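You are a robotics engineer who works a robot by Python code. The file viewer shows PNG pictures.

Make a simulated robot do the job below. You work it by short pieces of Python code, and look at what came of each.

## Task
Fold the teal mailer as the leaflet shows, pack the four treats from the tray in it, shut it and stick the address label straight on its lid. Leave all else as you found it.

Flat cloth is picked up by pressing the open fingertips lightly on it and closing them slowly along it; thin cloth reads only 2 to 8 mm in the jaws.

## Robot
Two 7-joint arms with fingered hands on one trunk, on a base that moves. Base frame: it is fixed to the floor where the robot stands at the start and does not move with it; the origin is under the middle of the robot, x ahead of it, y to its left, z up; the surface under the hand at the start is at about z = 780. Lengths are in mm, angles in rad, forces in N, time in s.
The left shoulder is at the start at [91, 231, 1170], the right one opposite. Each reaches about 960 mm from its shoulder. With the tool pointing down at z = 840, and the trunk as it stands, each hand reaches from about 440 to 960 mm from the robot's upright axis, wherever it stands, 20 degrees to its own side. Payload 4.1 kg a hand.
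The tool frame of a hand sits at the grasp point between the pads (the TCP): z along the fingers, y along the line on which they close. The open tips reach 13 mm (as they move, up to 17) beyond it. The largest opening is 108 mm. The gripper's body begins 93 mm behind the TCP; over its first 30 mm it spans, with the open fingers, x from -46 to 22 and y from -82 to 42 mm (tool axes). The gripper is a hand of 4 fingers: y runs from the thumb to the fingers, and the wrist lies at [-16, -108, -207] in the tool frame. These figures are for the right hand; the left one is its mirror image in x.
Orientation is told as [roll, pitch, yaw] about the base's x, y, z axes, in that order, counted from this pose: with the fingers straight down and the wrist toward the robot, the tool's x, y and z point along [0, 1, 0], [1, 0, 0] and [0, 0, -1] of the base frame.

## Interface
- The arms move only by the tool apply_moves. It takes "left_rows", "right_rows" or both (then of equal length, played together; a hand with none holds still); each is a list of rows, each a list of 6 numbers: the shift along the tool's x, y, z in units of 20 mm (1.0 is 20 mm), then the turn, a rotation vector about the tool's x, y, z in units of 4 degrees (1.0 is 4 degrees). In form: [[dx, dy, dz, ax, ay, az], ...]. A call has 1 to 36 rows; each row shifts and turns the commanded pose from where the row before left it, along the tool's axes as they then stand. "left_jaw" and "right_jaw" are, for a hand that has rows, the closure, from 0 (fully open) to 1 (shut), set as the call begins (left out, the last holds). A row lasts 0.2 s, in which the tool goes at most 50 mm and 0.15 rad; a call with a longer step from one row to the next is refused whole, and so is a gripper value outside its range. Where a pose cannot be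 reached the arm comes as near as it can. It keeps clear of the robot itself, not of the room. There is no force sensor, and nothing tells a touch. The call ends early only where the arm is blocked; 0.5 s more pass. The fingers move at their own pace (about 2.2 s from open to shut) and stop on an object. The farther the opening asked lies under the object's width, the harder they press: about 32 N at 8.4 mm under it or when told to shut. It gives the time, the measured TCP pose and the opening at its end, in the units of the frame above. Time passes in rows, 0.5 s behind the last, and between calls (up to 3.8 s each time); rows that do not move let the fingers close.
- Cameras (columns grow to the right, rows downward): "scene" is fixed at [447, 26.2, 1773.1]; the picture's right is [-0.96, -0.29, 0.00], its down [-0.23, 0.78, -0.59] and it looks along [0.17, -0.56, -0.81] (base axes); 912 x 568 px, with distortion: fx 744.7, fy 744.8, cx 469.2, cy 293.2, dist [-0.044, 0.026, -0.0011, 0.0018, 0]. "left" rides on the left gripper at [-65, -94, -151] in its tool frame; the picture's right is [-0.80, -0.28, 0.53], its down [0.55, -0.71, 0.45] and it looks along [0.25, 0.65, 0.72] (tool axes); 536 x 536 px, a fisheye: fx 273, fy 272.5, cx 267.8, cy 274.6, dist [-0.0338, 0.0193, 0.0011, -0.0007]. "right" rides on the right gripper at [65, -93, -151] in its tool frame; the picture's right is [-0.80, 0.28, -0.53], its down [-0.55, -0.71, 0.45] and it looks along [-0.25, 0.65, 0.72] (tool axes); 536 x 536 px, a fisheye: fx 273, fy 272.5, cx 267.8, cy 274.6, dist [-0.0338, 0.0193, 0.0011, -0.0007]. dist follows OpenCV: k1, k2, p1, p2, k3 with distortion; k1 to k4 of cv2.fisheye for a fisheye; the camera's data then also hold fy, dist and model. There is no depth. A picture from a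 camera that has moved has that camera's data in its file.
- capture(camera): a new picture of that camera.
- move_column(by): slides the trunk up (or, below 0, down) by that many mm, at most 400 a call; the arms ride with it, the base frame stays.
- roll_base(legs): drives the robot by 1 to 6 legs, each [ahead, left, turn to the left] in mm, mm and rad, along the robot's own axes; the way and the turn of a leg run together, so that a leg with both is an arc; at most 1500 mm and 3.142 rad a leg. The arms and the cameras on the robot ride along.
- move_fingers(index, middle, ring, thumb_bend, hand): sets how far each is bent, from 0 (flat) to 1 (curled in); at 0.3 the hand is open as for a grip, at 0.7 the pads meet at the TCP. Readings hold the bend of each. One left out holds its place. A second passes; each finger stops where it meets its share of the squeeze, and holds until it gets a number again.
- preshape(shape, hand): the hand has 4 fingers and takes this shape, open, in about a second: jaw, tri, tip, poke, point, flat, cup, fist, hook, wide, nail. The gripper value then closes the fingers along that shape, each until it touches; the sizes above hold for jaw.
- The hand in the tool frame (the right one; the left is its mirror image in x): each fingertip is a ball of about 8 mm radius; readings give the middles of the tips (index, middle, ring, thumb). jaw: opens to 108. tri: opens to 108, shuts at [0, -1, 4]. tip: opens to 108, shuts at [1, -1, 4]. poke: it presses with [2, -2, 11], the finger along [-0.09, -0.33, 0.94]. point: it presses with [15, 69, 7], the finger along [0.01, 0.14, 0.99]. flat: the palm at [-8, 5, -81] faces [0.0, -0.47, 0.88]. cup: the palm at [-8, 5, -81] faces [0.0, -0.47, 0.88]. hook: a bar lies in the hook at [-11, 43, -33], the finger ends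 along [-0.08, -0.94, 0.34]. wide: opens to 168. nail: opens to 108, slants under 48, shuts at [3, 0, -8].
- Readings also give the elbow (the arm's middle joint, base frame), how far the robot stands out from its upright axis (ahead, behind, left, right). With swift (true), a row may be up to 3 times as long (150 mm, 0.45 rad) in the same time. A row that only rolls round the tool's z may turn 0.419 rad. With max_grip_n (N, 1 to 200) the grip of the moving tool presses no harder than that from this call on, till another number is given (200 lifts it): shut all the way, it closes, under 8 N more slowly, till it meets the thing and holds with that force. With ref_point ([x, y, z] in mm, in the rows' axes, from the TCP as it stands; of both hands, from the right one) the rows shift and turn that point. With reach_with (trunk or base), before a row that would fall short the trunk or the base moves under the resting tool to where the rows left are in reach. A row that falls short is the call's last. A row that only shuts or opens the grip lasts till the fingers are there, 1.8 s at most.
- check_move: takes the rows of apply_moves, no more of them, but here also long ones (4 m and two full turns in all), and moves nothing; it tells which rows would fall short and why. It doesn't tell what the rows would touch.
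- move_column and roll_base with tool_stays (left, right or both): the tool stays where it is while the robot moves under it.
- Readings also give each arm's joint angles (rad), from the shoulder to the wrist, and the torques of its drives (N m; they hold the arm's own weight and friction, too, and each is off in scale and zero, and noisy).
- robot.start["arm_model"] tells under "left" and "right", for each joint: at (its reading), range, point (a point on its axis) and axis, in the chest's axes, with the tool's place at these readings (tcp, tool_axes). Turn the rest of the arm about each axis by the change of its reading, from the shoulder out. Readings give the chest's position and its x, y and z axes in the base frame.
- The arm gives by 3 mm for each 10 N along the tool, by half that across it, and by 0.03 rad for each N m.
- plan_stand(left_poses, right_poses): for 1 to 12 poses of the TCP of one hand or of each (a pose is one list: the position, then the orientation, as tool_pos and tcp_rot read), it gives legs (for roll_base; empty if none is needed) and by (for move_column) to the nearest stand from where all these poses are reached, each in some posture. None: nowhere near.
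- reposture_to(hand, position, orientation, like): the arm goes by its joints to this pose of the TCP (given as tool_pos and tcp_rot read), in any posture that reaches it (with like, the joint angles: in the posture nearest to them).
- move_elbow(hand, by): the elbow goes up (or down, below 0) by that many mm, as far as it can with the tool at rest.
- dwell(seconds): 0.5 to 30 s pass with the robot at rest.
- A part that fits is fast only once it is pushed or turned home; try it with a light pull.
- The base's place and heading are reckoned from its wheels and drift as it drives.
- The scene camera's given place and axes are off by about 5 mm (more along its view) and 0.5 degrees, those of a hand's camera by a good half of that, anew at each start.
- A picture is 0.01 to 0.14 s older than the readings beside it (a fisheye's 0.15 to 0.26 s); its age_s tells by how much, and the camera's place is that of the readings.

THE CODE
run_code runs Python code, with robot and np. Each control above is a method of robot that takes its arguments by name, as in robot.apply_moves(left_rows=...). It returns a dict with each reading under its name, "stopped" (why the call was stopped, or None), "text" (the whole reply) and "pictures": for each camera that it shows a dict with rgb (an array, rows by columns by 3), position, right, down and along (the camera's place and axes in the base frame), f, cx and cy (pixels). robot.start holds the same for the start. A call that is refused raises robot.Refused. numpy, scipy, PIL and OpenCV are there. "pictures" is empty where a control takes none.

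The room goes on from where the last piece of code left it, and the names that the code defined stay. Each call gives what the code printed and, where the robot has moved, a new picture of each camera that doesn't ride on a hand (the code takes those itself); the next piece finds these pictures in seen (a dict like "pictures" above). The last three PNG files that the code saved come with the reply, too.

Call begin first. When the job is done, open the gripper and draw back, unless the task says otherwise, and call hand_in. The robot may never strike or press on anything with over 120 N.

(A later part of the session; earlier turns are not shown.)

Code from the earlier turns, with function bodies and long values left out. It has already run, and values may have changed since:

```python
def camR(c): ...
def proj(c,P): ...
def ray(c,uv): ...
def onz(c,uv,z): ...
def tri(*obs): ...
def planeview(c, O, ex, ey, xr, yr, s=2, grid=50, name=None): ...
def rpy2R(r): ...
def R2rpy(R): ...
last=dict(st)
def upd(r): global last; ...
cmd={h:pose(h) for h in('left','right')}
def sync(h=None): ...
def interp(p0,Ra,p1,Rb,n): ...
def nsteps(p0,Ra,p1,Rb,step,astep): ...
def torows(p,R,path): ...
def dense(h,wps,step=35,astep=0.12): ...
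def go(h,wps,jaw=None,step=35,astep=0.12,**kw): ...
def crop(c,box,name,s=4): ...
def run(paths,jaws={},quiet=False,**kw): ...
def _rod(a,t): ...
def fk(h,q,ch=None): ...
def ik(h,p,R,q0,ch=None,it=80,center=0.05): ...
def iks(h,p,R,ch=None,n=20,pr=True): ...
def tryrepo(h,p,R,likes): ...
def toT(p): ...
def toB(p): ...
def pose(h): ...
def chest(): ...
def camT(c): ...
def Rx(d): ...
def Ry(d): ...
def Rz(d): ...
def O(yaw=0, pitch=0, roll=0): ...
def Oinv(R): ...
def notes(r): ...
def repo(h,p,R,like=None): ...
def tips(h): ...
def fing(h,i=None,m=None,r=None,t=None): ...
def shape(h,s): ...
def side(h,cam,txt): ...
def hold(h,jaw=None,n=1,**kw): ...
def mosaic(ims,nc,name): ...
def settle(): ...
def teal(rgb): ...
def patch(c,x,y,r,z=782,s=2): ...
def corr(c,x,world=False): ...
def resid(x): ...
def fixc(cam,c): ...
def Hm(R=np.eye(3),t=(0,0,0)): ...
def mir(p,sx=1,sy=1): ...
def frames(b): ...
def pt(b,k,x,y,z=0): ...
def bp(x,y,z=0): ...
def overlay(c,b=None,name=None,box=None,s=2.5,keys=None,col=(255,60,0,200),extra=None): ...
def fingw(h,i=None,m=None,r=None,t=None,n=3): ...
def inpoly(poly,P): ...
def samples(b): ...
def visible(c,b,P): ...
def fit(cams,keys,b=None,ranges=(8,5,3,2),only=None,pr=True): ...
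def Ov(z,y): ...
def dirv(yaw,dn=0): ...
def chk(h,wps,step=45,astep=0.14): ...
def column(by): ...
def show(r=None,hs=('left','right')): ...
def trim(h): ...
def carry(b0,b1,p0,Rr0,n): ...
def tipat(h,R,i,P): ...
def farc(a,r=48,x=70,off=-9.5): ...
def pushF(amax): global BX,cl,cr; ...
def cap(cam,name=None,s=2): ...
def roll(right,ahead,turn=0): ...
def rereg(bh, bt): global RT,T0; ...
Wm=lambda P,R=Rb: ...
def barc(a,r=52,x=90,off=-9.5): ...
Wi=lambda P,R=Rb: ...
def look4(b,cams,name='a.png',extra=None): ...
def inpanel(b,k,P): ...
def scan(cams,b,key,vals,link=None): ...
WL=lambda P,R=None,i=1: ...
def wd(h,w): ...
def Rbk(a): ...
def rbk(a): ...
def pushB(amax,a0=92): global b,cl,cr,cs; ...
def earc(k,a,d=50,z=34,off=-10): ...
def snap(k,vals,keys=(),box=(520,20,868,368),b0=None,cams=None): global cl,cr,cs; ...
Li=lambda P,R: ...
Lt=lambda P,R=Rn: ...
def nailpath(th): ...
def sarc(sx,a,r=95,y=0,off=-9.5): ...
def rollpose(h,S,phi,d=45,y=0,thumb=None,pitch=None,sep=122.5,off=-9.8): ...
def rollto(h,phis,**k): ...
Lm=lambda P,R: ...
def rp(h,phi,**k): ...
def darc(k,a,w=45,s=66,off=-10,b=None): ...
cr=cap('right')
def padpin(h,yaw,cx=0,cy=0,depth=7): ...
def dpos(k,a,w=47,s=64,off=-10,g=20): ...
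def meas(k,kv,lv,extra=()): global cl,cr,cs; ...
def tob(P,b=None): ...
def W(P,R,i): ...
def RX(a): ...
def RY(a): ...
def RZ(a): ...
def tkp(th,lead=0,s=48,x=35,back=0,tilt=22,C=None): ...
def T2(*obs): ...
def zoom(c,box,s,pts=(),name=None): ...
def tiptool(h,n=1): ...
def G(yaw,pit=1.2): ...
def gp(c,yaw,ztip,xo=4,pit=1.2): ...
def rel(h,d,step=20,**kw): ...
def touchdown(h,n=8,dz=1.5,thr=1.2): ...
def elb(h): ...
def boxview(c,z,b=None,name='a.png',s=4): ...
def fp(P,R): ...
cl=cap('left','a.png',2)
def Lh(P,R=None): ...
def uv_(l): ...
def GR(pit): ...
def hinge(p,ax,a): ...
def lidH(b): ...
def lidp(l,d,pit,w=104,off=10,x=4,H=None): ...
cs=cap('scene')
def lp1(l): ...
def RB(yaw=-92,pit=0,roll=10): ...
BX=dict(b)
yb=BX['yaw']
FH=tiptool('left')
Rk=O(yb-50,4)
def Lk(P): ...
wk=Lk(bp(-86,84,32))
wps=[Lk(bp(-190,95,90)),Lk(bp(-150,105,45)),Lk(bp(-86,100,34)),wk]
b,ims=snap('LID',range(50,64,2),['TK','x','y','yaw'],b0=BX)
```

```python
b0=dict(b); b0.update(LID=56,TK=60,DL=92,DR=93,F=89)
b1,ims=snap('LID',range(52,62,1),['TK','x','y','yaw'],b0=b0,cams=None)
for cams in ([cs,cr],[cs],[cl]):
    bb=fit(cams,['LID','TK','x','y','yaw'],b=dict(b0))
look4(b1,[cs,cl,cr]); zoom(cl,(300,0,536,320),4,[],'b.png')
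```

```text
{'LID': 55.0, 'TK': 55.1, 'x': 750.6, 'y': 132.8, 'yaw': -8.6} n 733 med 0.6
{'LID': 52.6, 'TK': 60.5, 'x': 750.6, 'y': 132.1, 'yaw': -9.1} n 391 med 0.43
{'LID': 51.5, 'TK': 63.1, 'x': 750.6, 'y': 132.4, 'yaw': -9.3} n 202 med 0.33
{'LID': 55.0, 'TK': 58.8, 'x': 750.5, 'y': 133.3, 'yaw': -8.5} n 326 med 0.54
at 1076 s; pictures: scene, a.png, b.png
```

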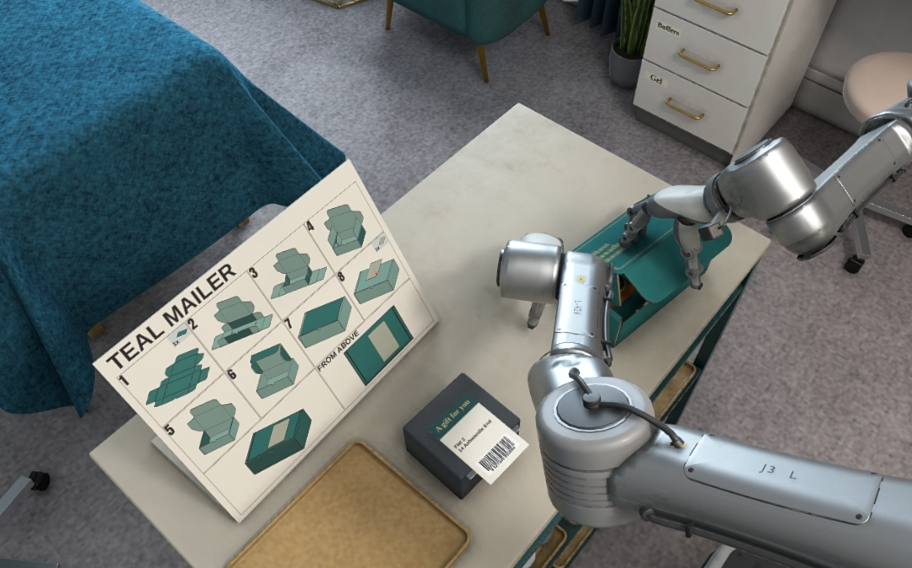

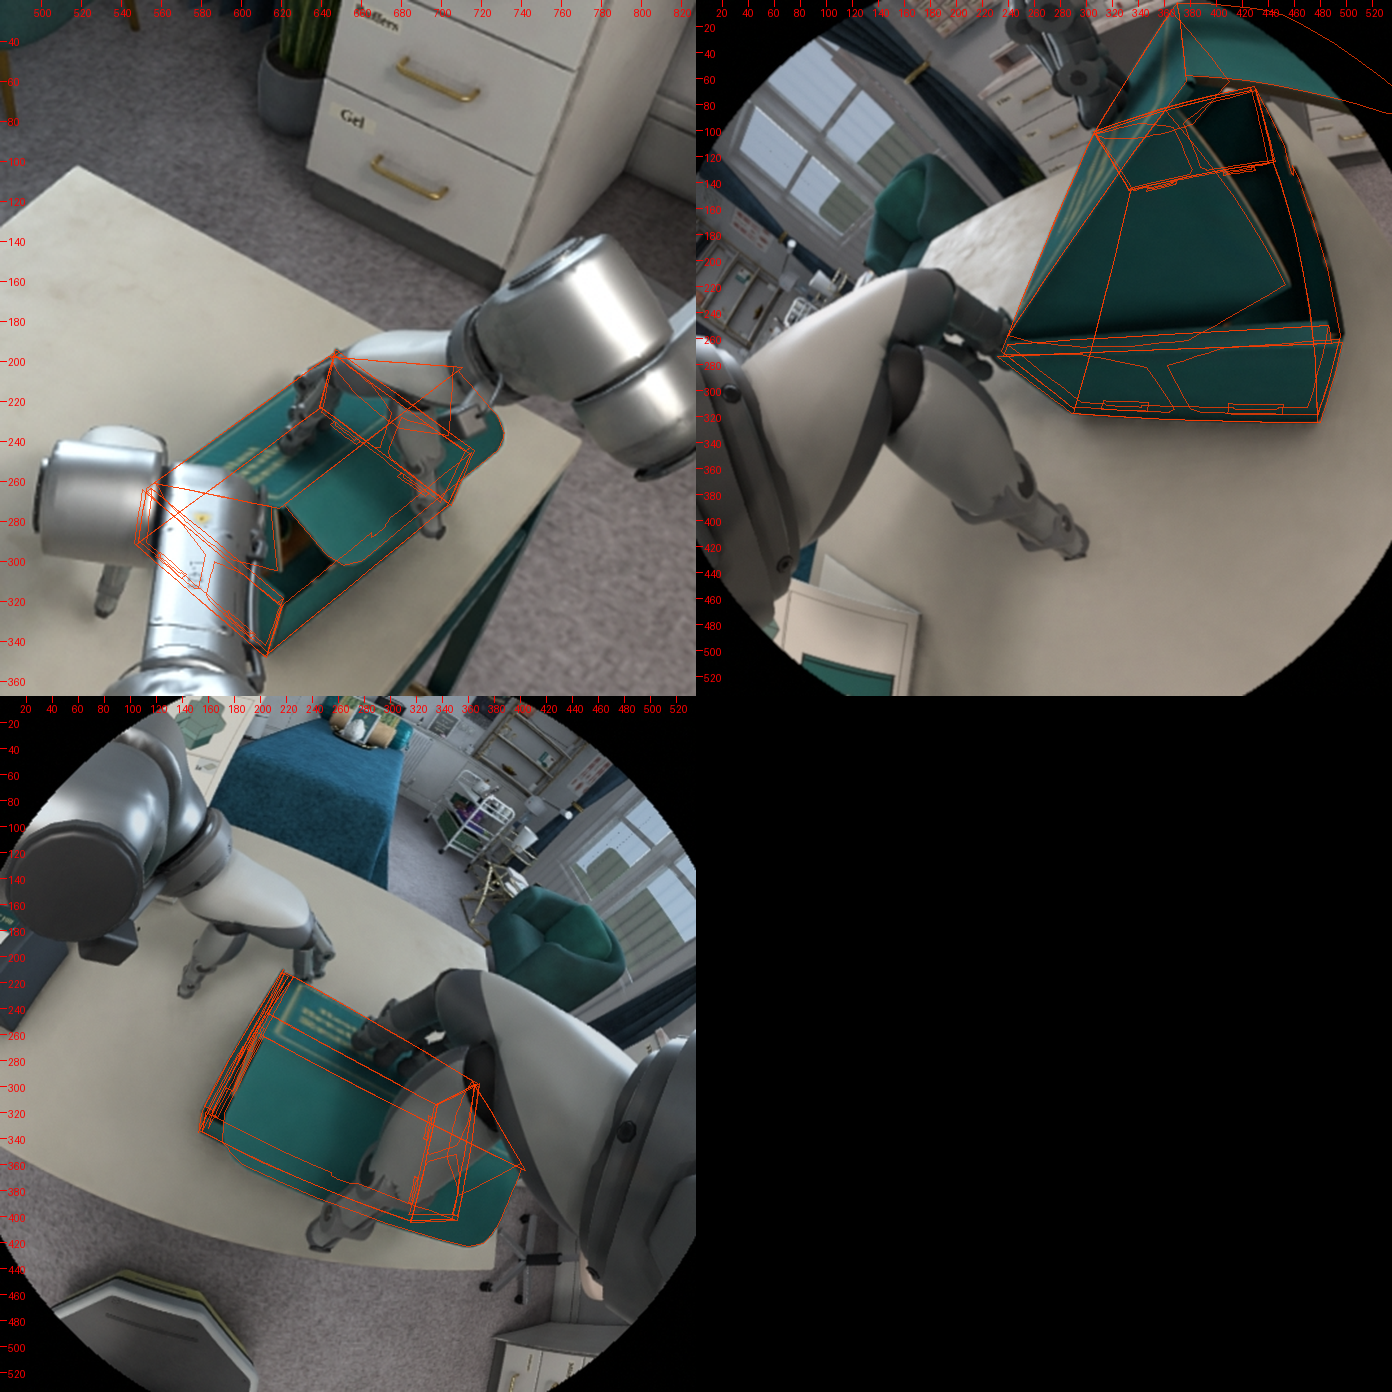

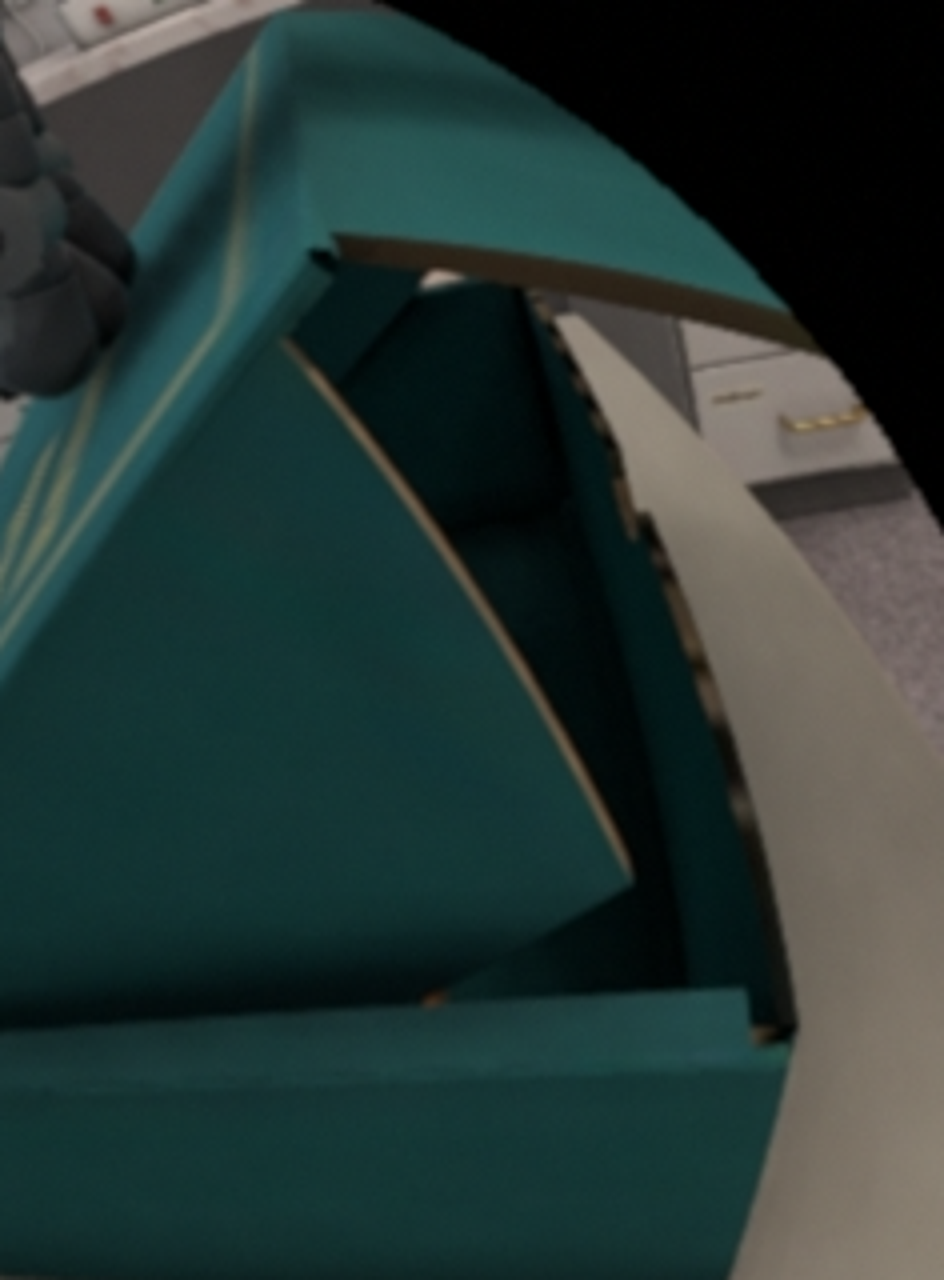

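```python
BX=dict(b1); BX.update(LID=54.5,TK=59.5,yaw=-8.8,x=750.6,y=132.8); yb=BX['yaw']
print([tob(t).round(1) for t in tips('left')]); print([tob(t).round(1) for t in tips('right')])
robot.dwell(seconds=4)
cs2=cap('scene'); bb=fit([cs2],['LID','x','y','yaw'],b=dict(BX)); bb=fit([cs],['LID','x','y','yaw'],b=dict(BX))
i1=zoom(cl,(170,200,300,330),6); i2=zoom(cr,(180,160,310,290),6); mosaic([i1,i2],2,'a.png')
```

```text
[array([-86.7,  92.4,  31.5]), array([-93.2, 109.6,  32.4]), array([-104.1,  125. ,   36.6]), array([-188.6,   31.8,   26.1])]
[array([-40.8,  -1.3, 132.9]), array([-21.3,  -1.9, 131.2]), array([ -5.2,  -3.7, 131.8]), array([ -30.4, -124. ,  146.4])]
{'LID': 51.5, 'x': 749.8, 'y': 132.4, 'yaw': -9.2} n 199 med 0.36
{'LID': 51.6, 'x': 750.1, 'y': 132.4, 'yaw': -9.3} n 204 med 0.42
at 1080 s; pictures: scene, a.png
```

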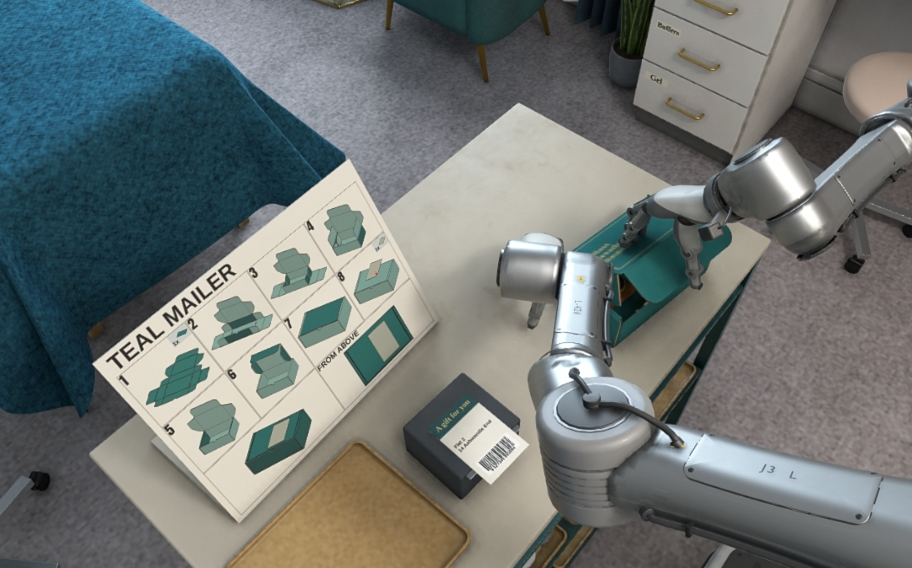

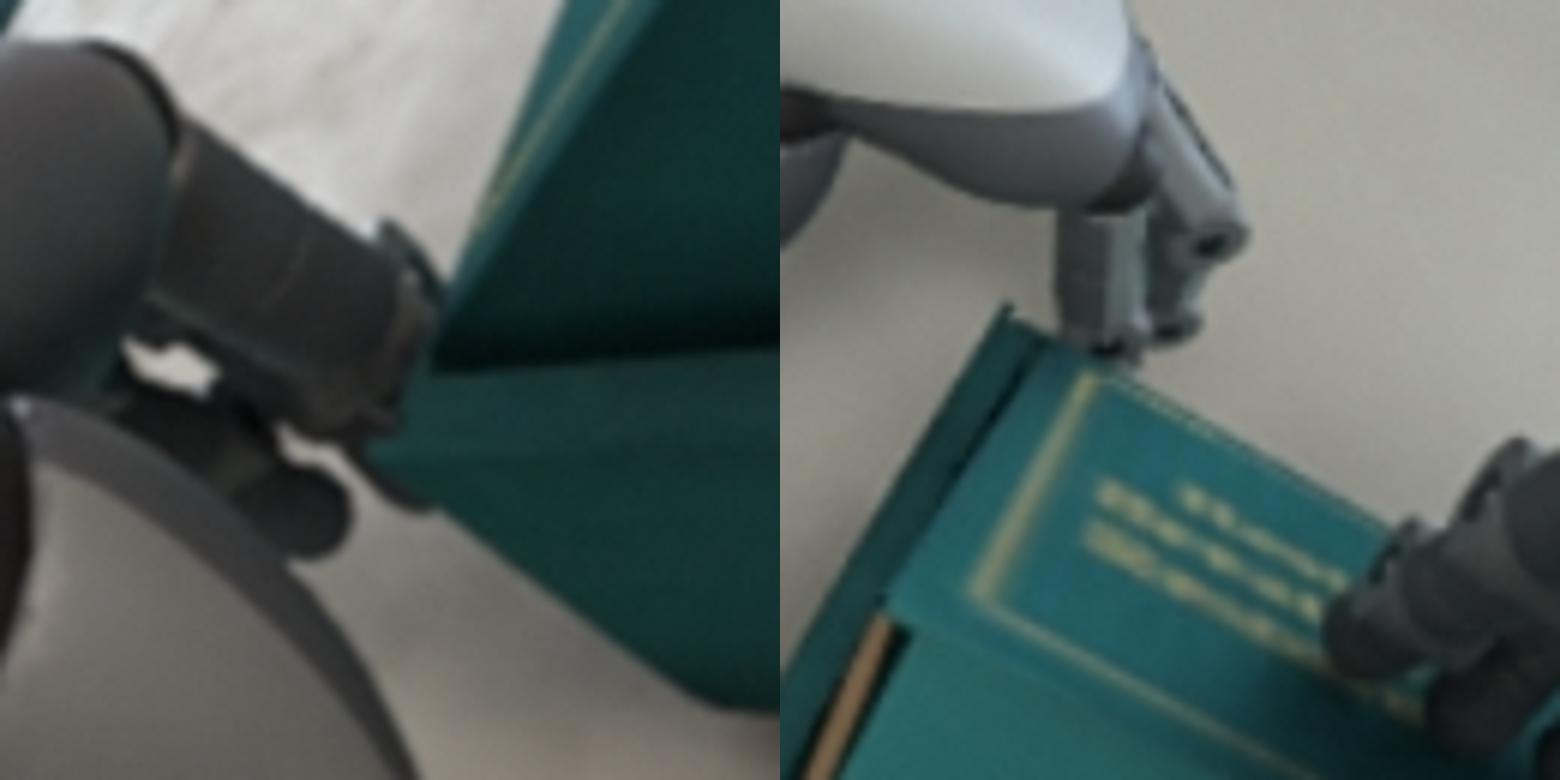

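```python
BX.update(LID=53.5,x=750.3,y=132.6,yaw=-9.0); yb=BX['yaw']
XG=-32
def grip(l,th,s,w=58,off=10,x=None):
    x=XG if x is None else x
    u,n=uv_(l); H=lidH(BX); t=np.radians(th)
    Pt=np.array([s*np.cos(t)+off*np.sin(t),-s*np.sin(t)+off*np.cos(t)])
    D=w+16.6; dn=10-Pt[1]; du=np.sqrt(D*D-dn*dn); d=139.6+Pt[0]-du
    pit=l-90+np.degrees(np.arctan2(dn,du))+1.2
    return lidp(l,d,pit,w=w,x=x),d,pit
for th,s in ((56,36),(60,36),(80,37),(100,38),(106,38)): print(th,np.round(grip(56,th,s)[1:],1))
wA=lidp(55,100,-9,w=58,x=XG)
print((wA[0]-cmd['right'][0]).round(1))
go('right',[wA],jaw=0.46,step=4.5)
hold('right',0.46,1)
print(last['right_grip_width'],[tob(t).round(1) for t in tips('right')])
def side(name='b.png',b=None):
    global cl
    cl=cap('left'); zoom(cl,(300,0,536,320),4,[],name)
b,ims=snap('TK',range(52,74,2),['LID','x','y','yaw'],b0=BX)
look4(b,[cs,cl,cr]); zoom(cl,(300,0,536,320),3,[],'b.png')
```

```text
56 [101.8  -5.5]
60 [101.   -3.8]
80 [96.1  4. ]
100 [86.7  8.4]
106 [82.7  8.5]
[ 6.5 19.3  3.3]
right: pos [712.8  97.1 927.1] err [ 0.7  0.3 -2.1] [ 0.1  0.1 -0.2] w 54.4 q [ 0.86  0.74 -1.16  2.04  0.58 -1.51  1.6 ]
57.7 [array([-37.9,  -4.6, 136.7]), array([-19.2,  -3.8, 134.3]), array([ -0.8,  -2.9, 137.1]), array([-24.4, -77.8, 147.2])]
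{'TK': 54.7, 'LID': 53.2, 'x': 750.3, 'y': 131.9, 'yaw': -8.9} n 730 med 0.61
at 1084 s; pictures: scene, a.png, b.png
```

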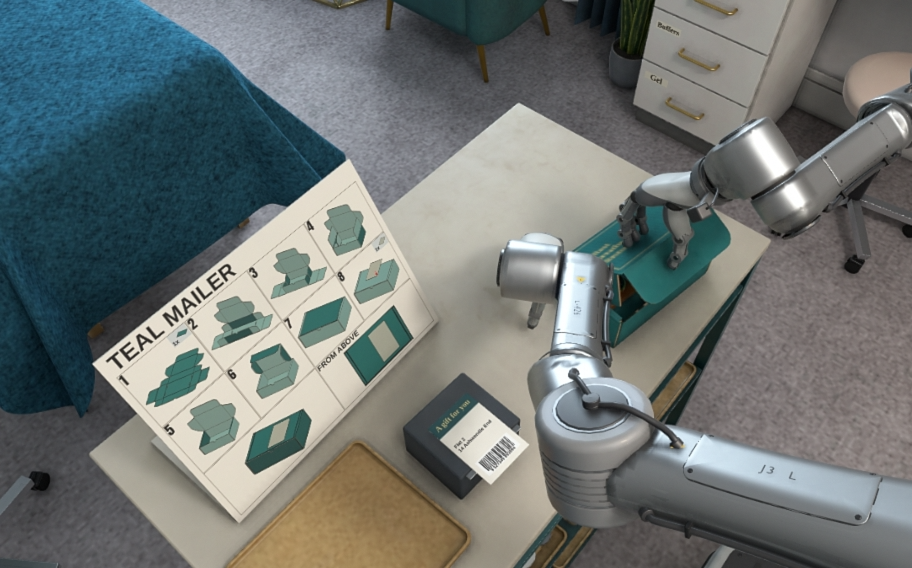

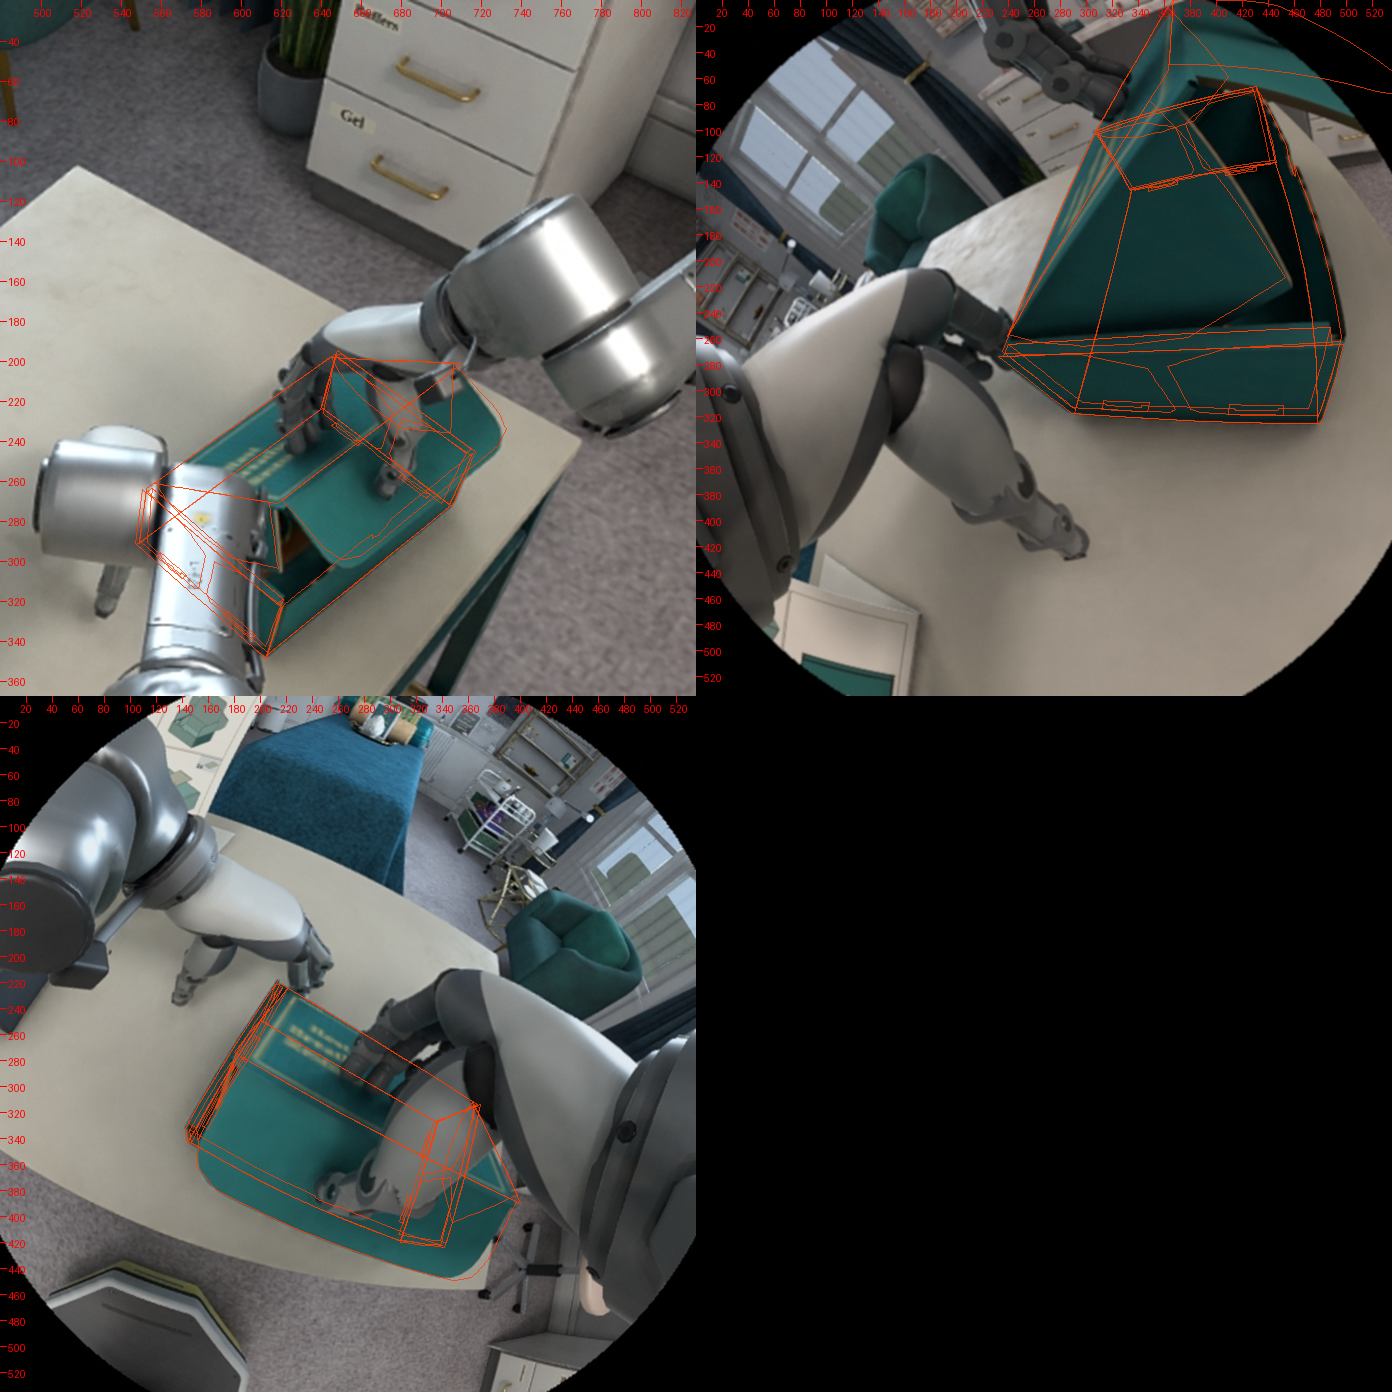

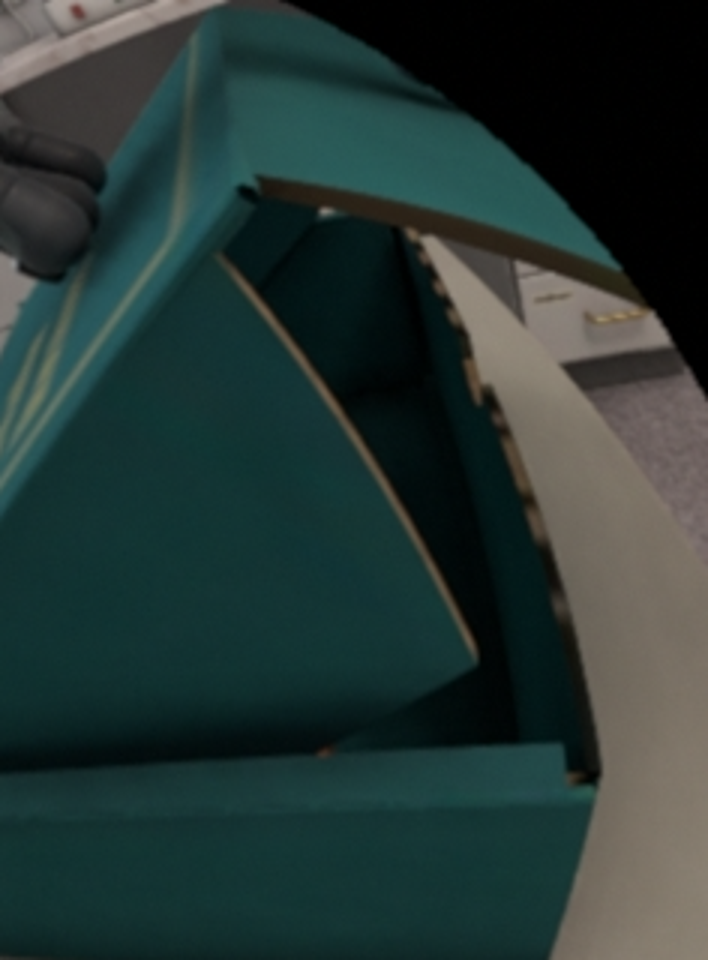

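```python
def prof(c,x=-97.5,b=None,name='b.png'):
    b=b or BX; Rz=RZ(b['yaw'])
    return planeview(c,bp(x,0,0),-Rz[:,1],np.array([0,0,1.]),(0,130),(40,170),7,10,name)
go('right',[grip(55.5,th,s)[0] for th,s in ((62,37),(70,37),(78,37),(85,37))],step=5)
print(last['right_grip_width'],[tob(t).round(1) for t in tips('right')])
b0=dict(BX); b0['LID']=56
b,ims=snap('TK',range(70,96,2),['LID','x','y','yaw'],b0=b0)
look4(b,[cs,cl,cr]); prof(cl)
```

```text
right: pos [712.1  98.1 913.6] err [-0.5 -1.7 -2.7] [ 0.1  0.1 -0.1] w 62.0 q [ 0.78  0.72 -1.25  2.07  0.21 -1.5   1.68]
62.0 [array([-41.1,  -3. , 131.9]), array([-22.4,  -2.8, 129.8]), array([ -4.1,  -1.4, 132.8]), array([-29. , -80.4, 124.5])]
{'TK': 73.3, 'LID': 57.8, 'x': 751.4, 'y': 136.6, 'yaw': -9.1} n 727 med 0.71
at 1086 s; pictures: scene, a.png, b.png
```

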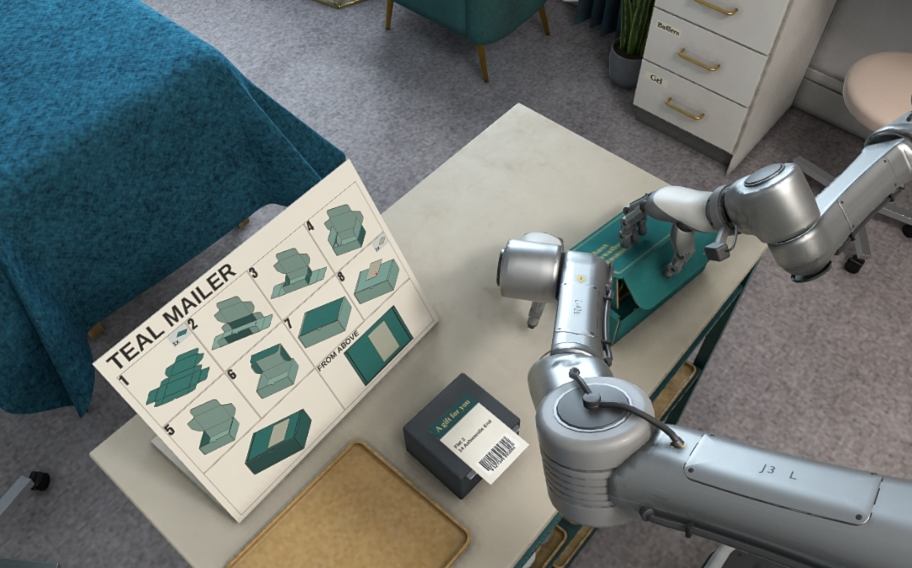

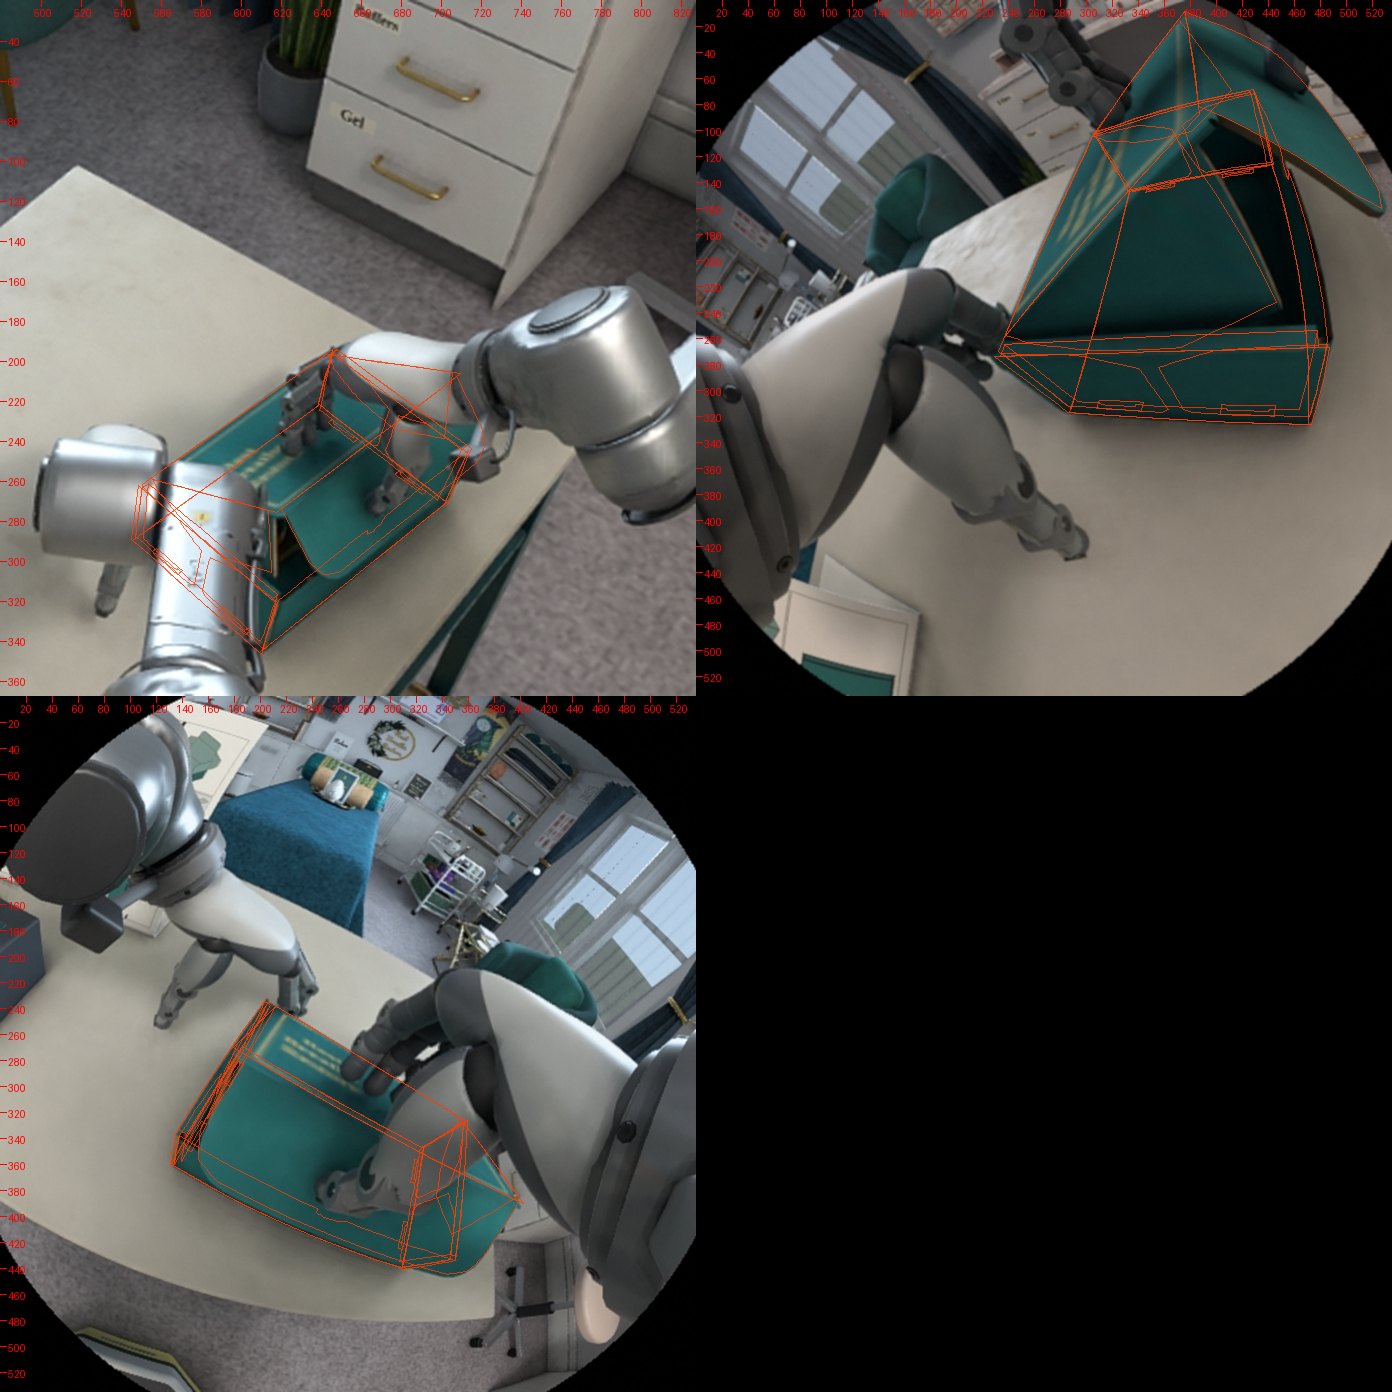

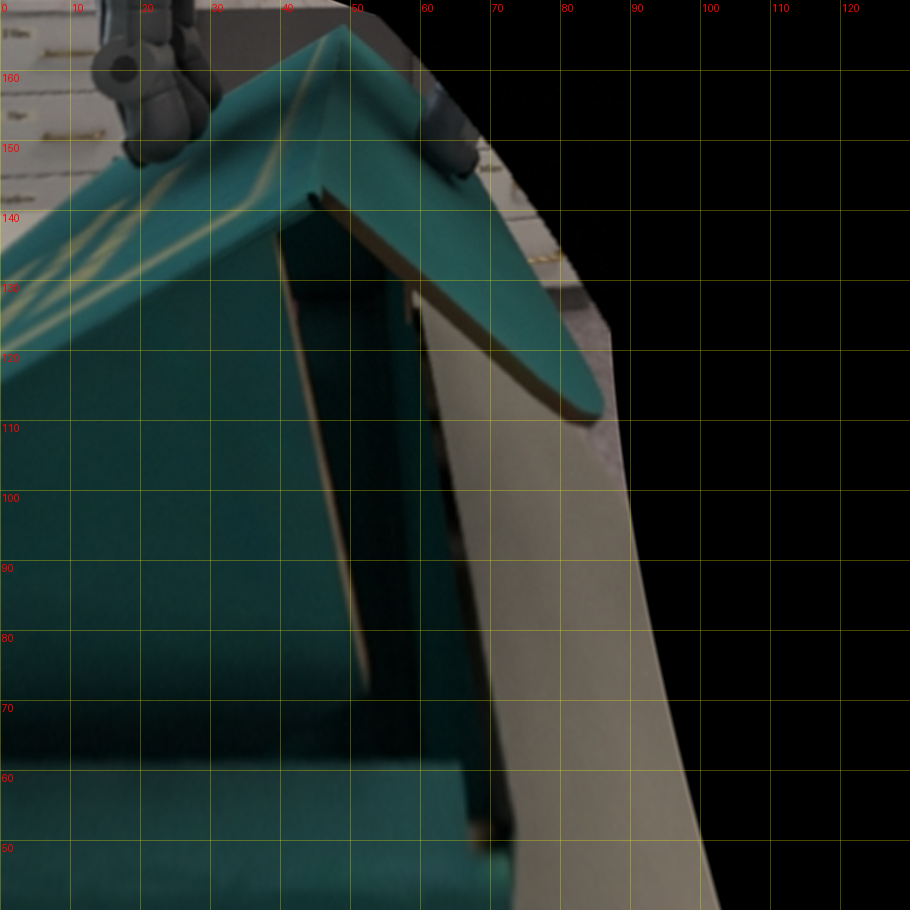

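```python
BX.update(x=b['x'],y=b['y'],yaw=b['yaw']); yb=BX['yaw']
print((grip(58.5,74,37,w=62)[0][0]-cmd['right'][0]).round(1))
go('right',[grip(58,th,s,w=62)[0] for th,s in ((80,37),(86,36),(92,36))],step=5)
print(last['right_grip_width'],[tob(t).round(1) for t in tips('right')])
b0=dict(BX); b0['LID']=59
b,ims=snap('TK',range(76,100,2),['LID','x','y','yaw'],b0=b0)
look4(b,[cs,cl,cr]); prof(cl)
```

```text
[ 0.3 -0.4 -2.9]
right: pos [716.9 106.3 906.3] err [ 2.8 -0.7 -1.4] [-0.1 -0.3  0.1] w 60.4 q [ 0.78  0.72 -1.26  2.03  0.19 -1.47  1.67]
60.4 [array([-38.1,   1.6, 124.8]), array([-19.4,   1.9, 122.8]), array([ -1.1,   3.3, 126. ]), array([-25.1, -74. , 118. ])]
{'TK': 82.0, 'LID': 60.0, 'x': 752.4, 'y': 140.3, 'yaw': -7.7} n 645 med 0.78
at 1088 s; pictures: scene, a.png, b.png
```

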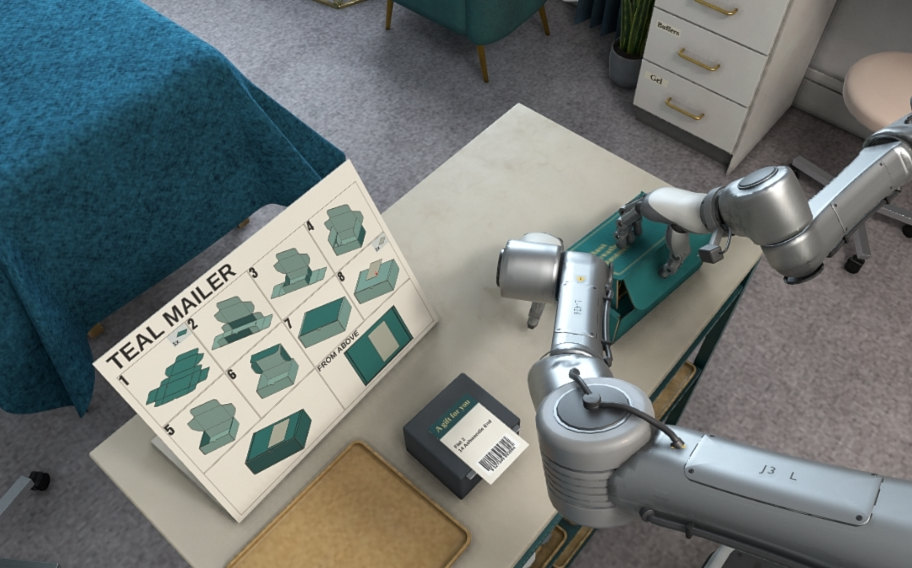

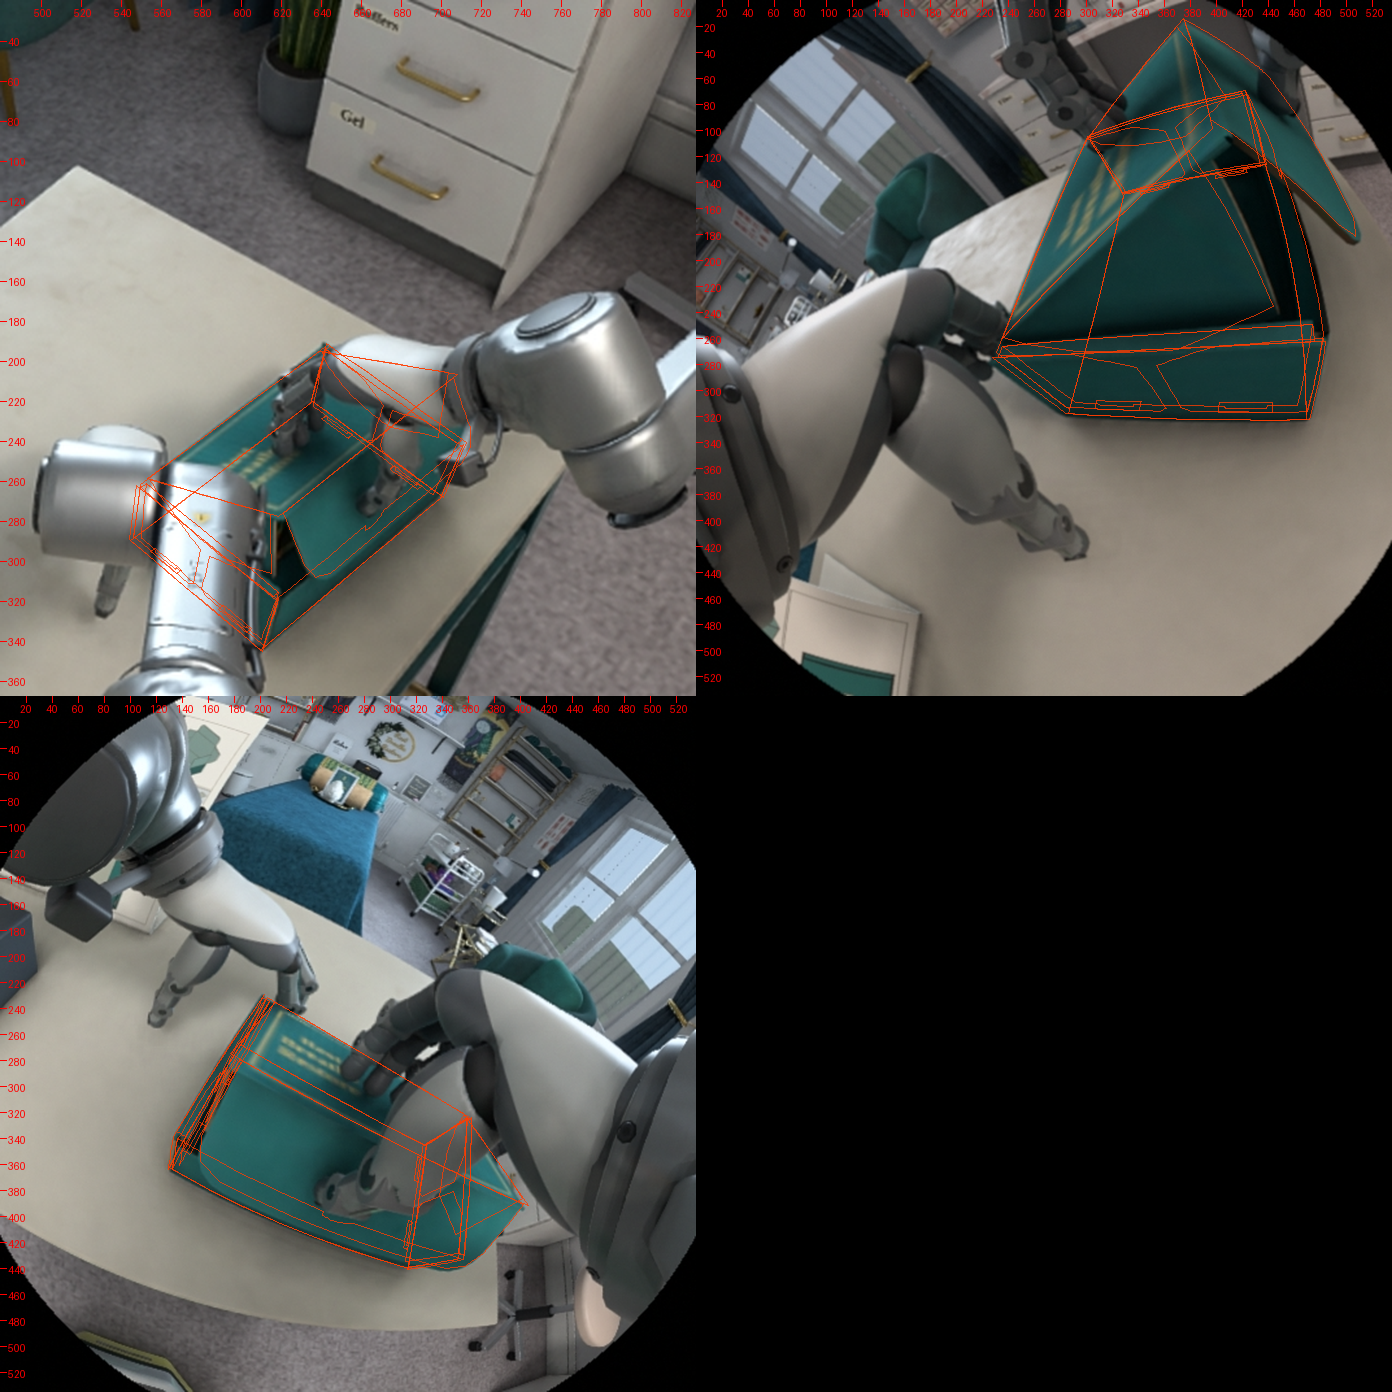

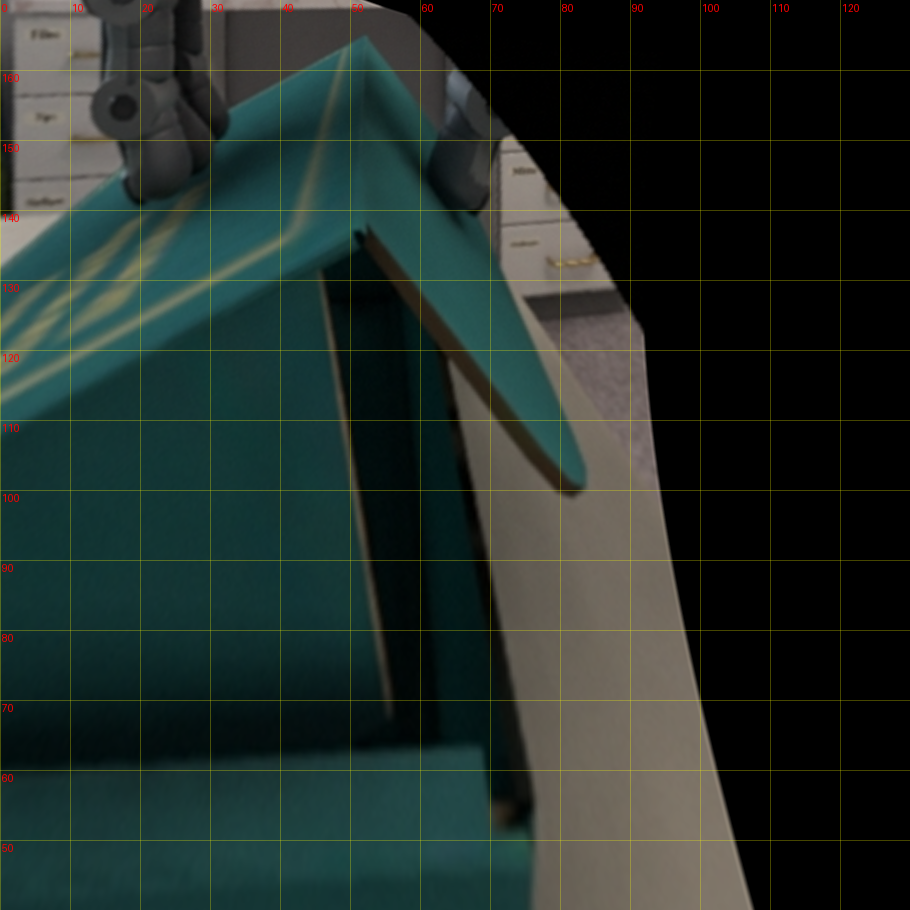

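```python
BX.update(x=b['x'],y=b['y'],yaw=b['yaw']); yb=BX['yaw']
def thm(d,dyaw=0,dpit=0,step=4):
    p,R=cmd['right']; tl=np.array([-4,-38.5,3]); T=p+R@tl
    Rz=RZ(yb); R2=RZ(dyaw)@Rz@RX(dpit)@Rz.T@R
    go('right',[(T+Rz@np.array(d,float)-R2@tl,R2)],step=step,astep=0.04)
def st(vals,lid=61):
    global b
    b0=dict(BX); b0['LID']=lid
    b,ims=snap('TK',vals,['LID','x','y','yaw'],b0=b0)
    print(last['right_grip_width'],[tob(t,b).round(1) for t in tips('right')])
    look4(b,[cs,cl,cr]); prof(cl)
thm((-22,8,1),dyaw=6,dpit=2)
st(range(78,104,2))
```

```text
Traceback (most recent call last):
  File "code176", line 5, in thm
    go('right',[(T+Rz@np.array(d,float)-R2@tl,R2)],step=step,astep=0.04)
    ~~^^^^^^^^^^^^^^^^^^^^^^^^^^^^^^^^^^^^^^^^^^^^^^^^^^^^^^^^^^^^^^^^^^
  File "code3", line 52, in go
    return run({h:dense(h,wps,step,astep)},{h:jaw},**kw)
  File "code6", line 21, in run
    nt=notes(r)
  File "code14", line 26, in notes
    return [l for l in r['text'].split('\n') if l.split(':')[0] not in st and 'joints allow a turn' not in l]
                                                ^^^^^^^^^^^^^^^^^^^^^^^^^
TypeError: argument of type 'function' is not iterable
at 1089 s; pictures: scene
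```

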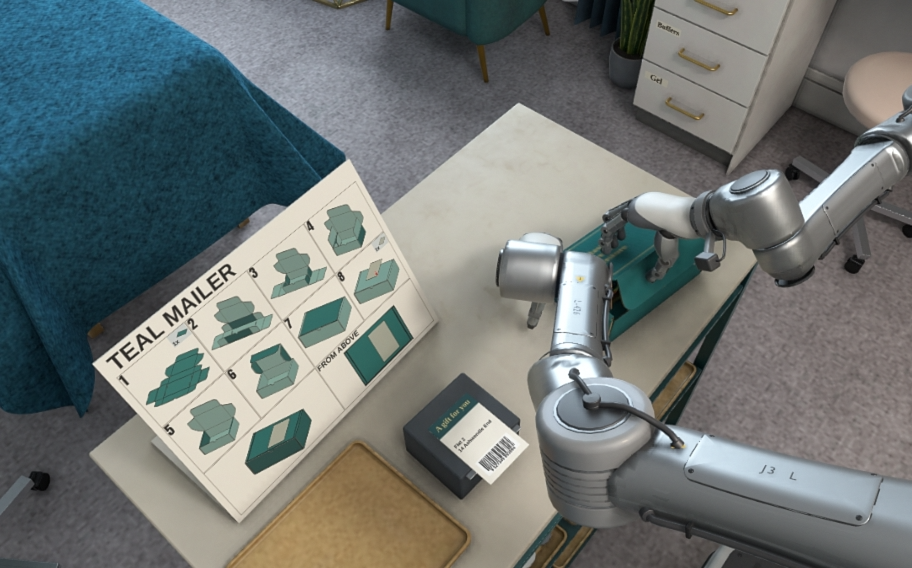

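```python
stat=st
st={'clock','left tool_pos','left_tool_pos','left_tcp_rot','left_grip_width','left_shape','left_bend','left_fingertips','left_joint angles','left_joint torques','left_elbow','right_tool_pos','right_tcp_rot','right_grip_width','right_shape','right_bend','right_fingertips','right_joint angles','right_joint torques','right_elbow','trunk travel left (down, up)','robot x, y, heading','stands out','chest position','chest axes'}
print(last['text'][:1500]); print(notes(last))
print(cmd['right'][0],pose('right')[0])
```

```text
clock: 1089.5
left_tool_pos: [536.6, -676.1, 813.9]
left_tcp_rot: [-0.003, -0.072, -1.464]
left_grip_width: 103.0
left_shape: jaw
left_bend: [0.31, 0.3, 0.3, 0.32]
left_fingertips: [[-9.3, 62.2, 2.7], [9.8, 61.8, 3.9], [28.6, 63.0, -0.2], [7.1, -61.4, 1.5]]
left_joint angles: [1.133, 0.457, -1.513, 1.234, 1.332, -0.436, -0.021]
left_joint torques: [22.19, 3.84, 8.12, 2.59, -0.68, 0.2, -0.31]
left_elbow: [408.7, -262.9, 1158.4]
right_tool_pos: [417.4, -695.8, 909.4]
right_tcp_rot: [0.083, -0.126, -0.462]
right_grip_width: 58.3
right_shape: jaw
right_bend: [0.49, 0.49, 0.49, 0.49]
right_fingertips: [[8.5, 37.0, 3.7], [-10.3, 37.0, 4.1], [-28.3, 38.7, -0.4], [-4.4, -37.7, 2.9]]
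right_joint angles: [0.815, 0.698, -1.292, 2.0, 0.173, -1.389, 1.621]
right_joint torques: [19.56, 5.93, 9.15, 3.96, -1.88, 0.48, 0.22]
right_elbow: [48.5, -912.1, 1098.9]
right joints allow a turn about the tool's z of: [0.873, -6.283]
trunk travel left (down, up): [-798.0, 142.0]
robot x, y, heading: [-115.3, -381.0, -0.403]
stands out: [785.0, 289.0, 389.0, 489.0]
chest position: [-110.4, -382.3, 1291.2]
chest axes: [[0.9196, -0.3927, -0.0041], [0.3927, 0.9196, 0.0005], [0.0036, -0.0021, 1.0]]
[]
[689.39224577 117.65733377 909.97807051] [692.3610898  115.01791743 909.4       ]
at 1089 s; pictures: none, as the robot has not moved
```

```python
BX['x']-=8
stat(range(78,104,2))
```

```text
{'TK': 92.0, 'LID': 59.5, 'x': 745.6, 'y': 140.5, 'yaw': -9.4} n 767 med 0.49
58.0 [array([-61.1,   2.1, 129.3]), array([-42.5,   4.4, 127.4]), array([-24.4,   7.7, 130.5]), array([-40.4, -69.8, 119.4])]
at 1090 s; pictures: scene, a.png, b.png
```

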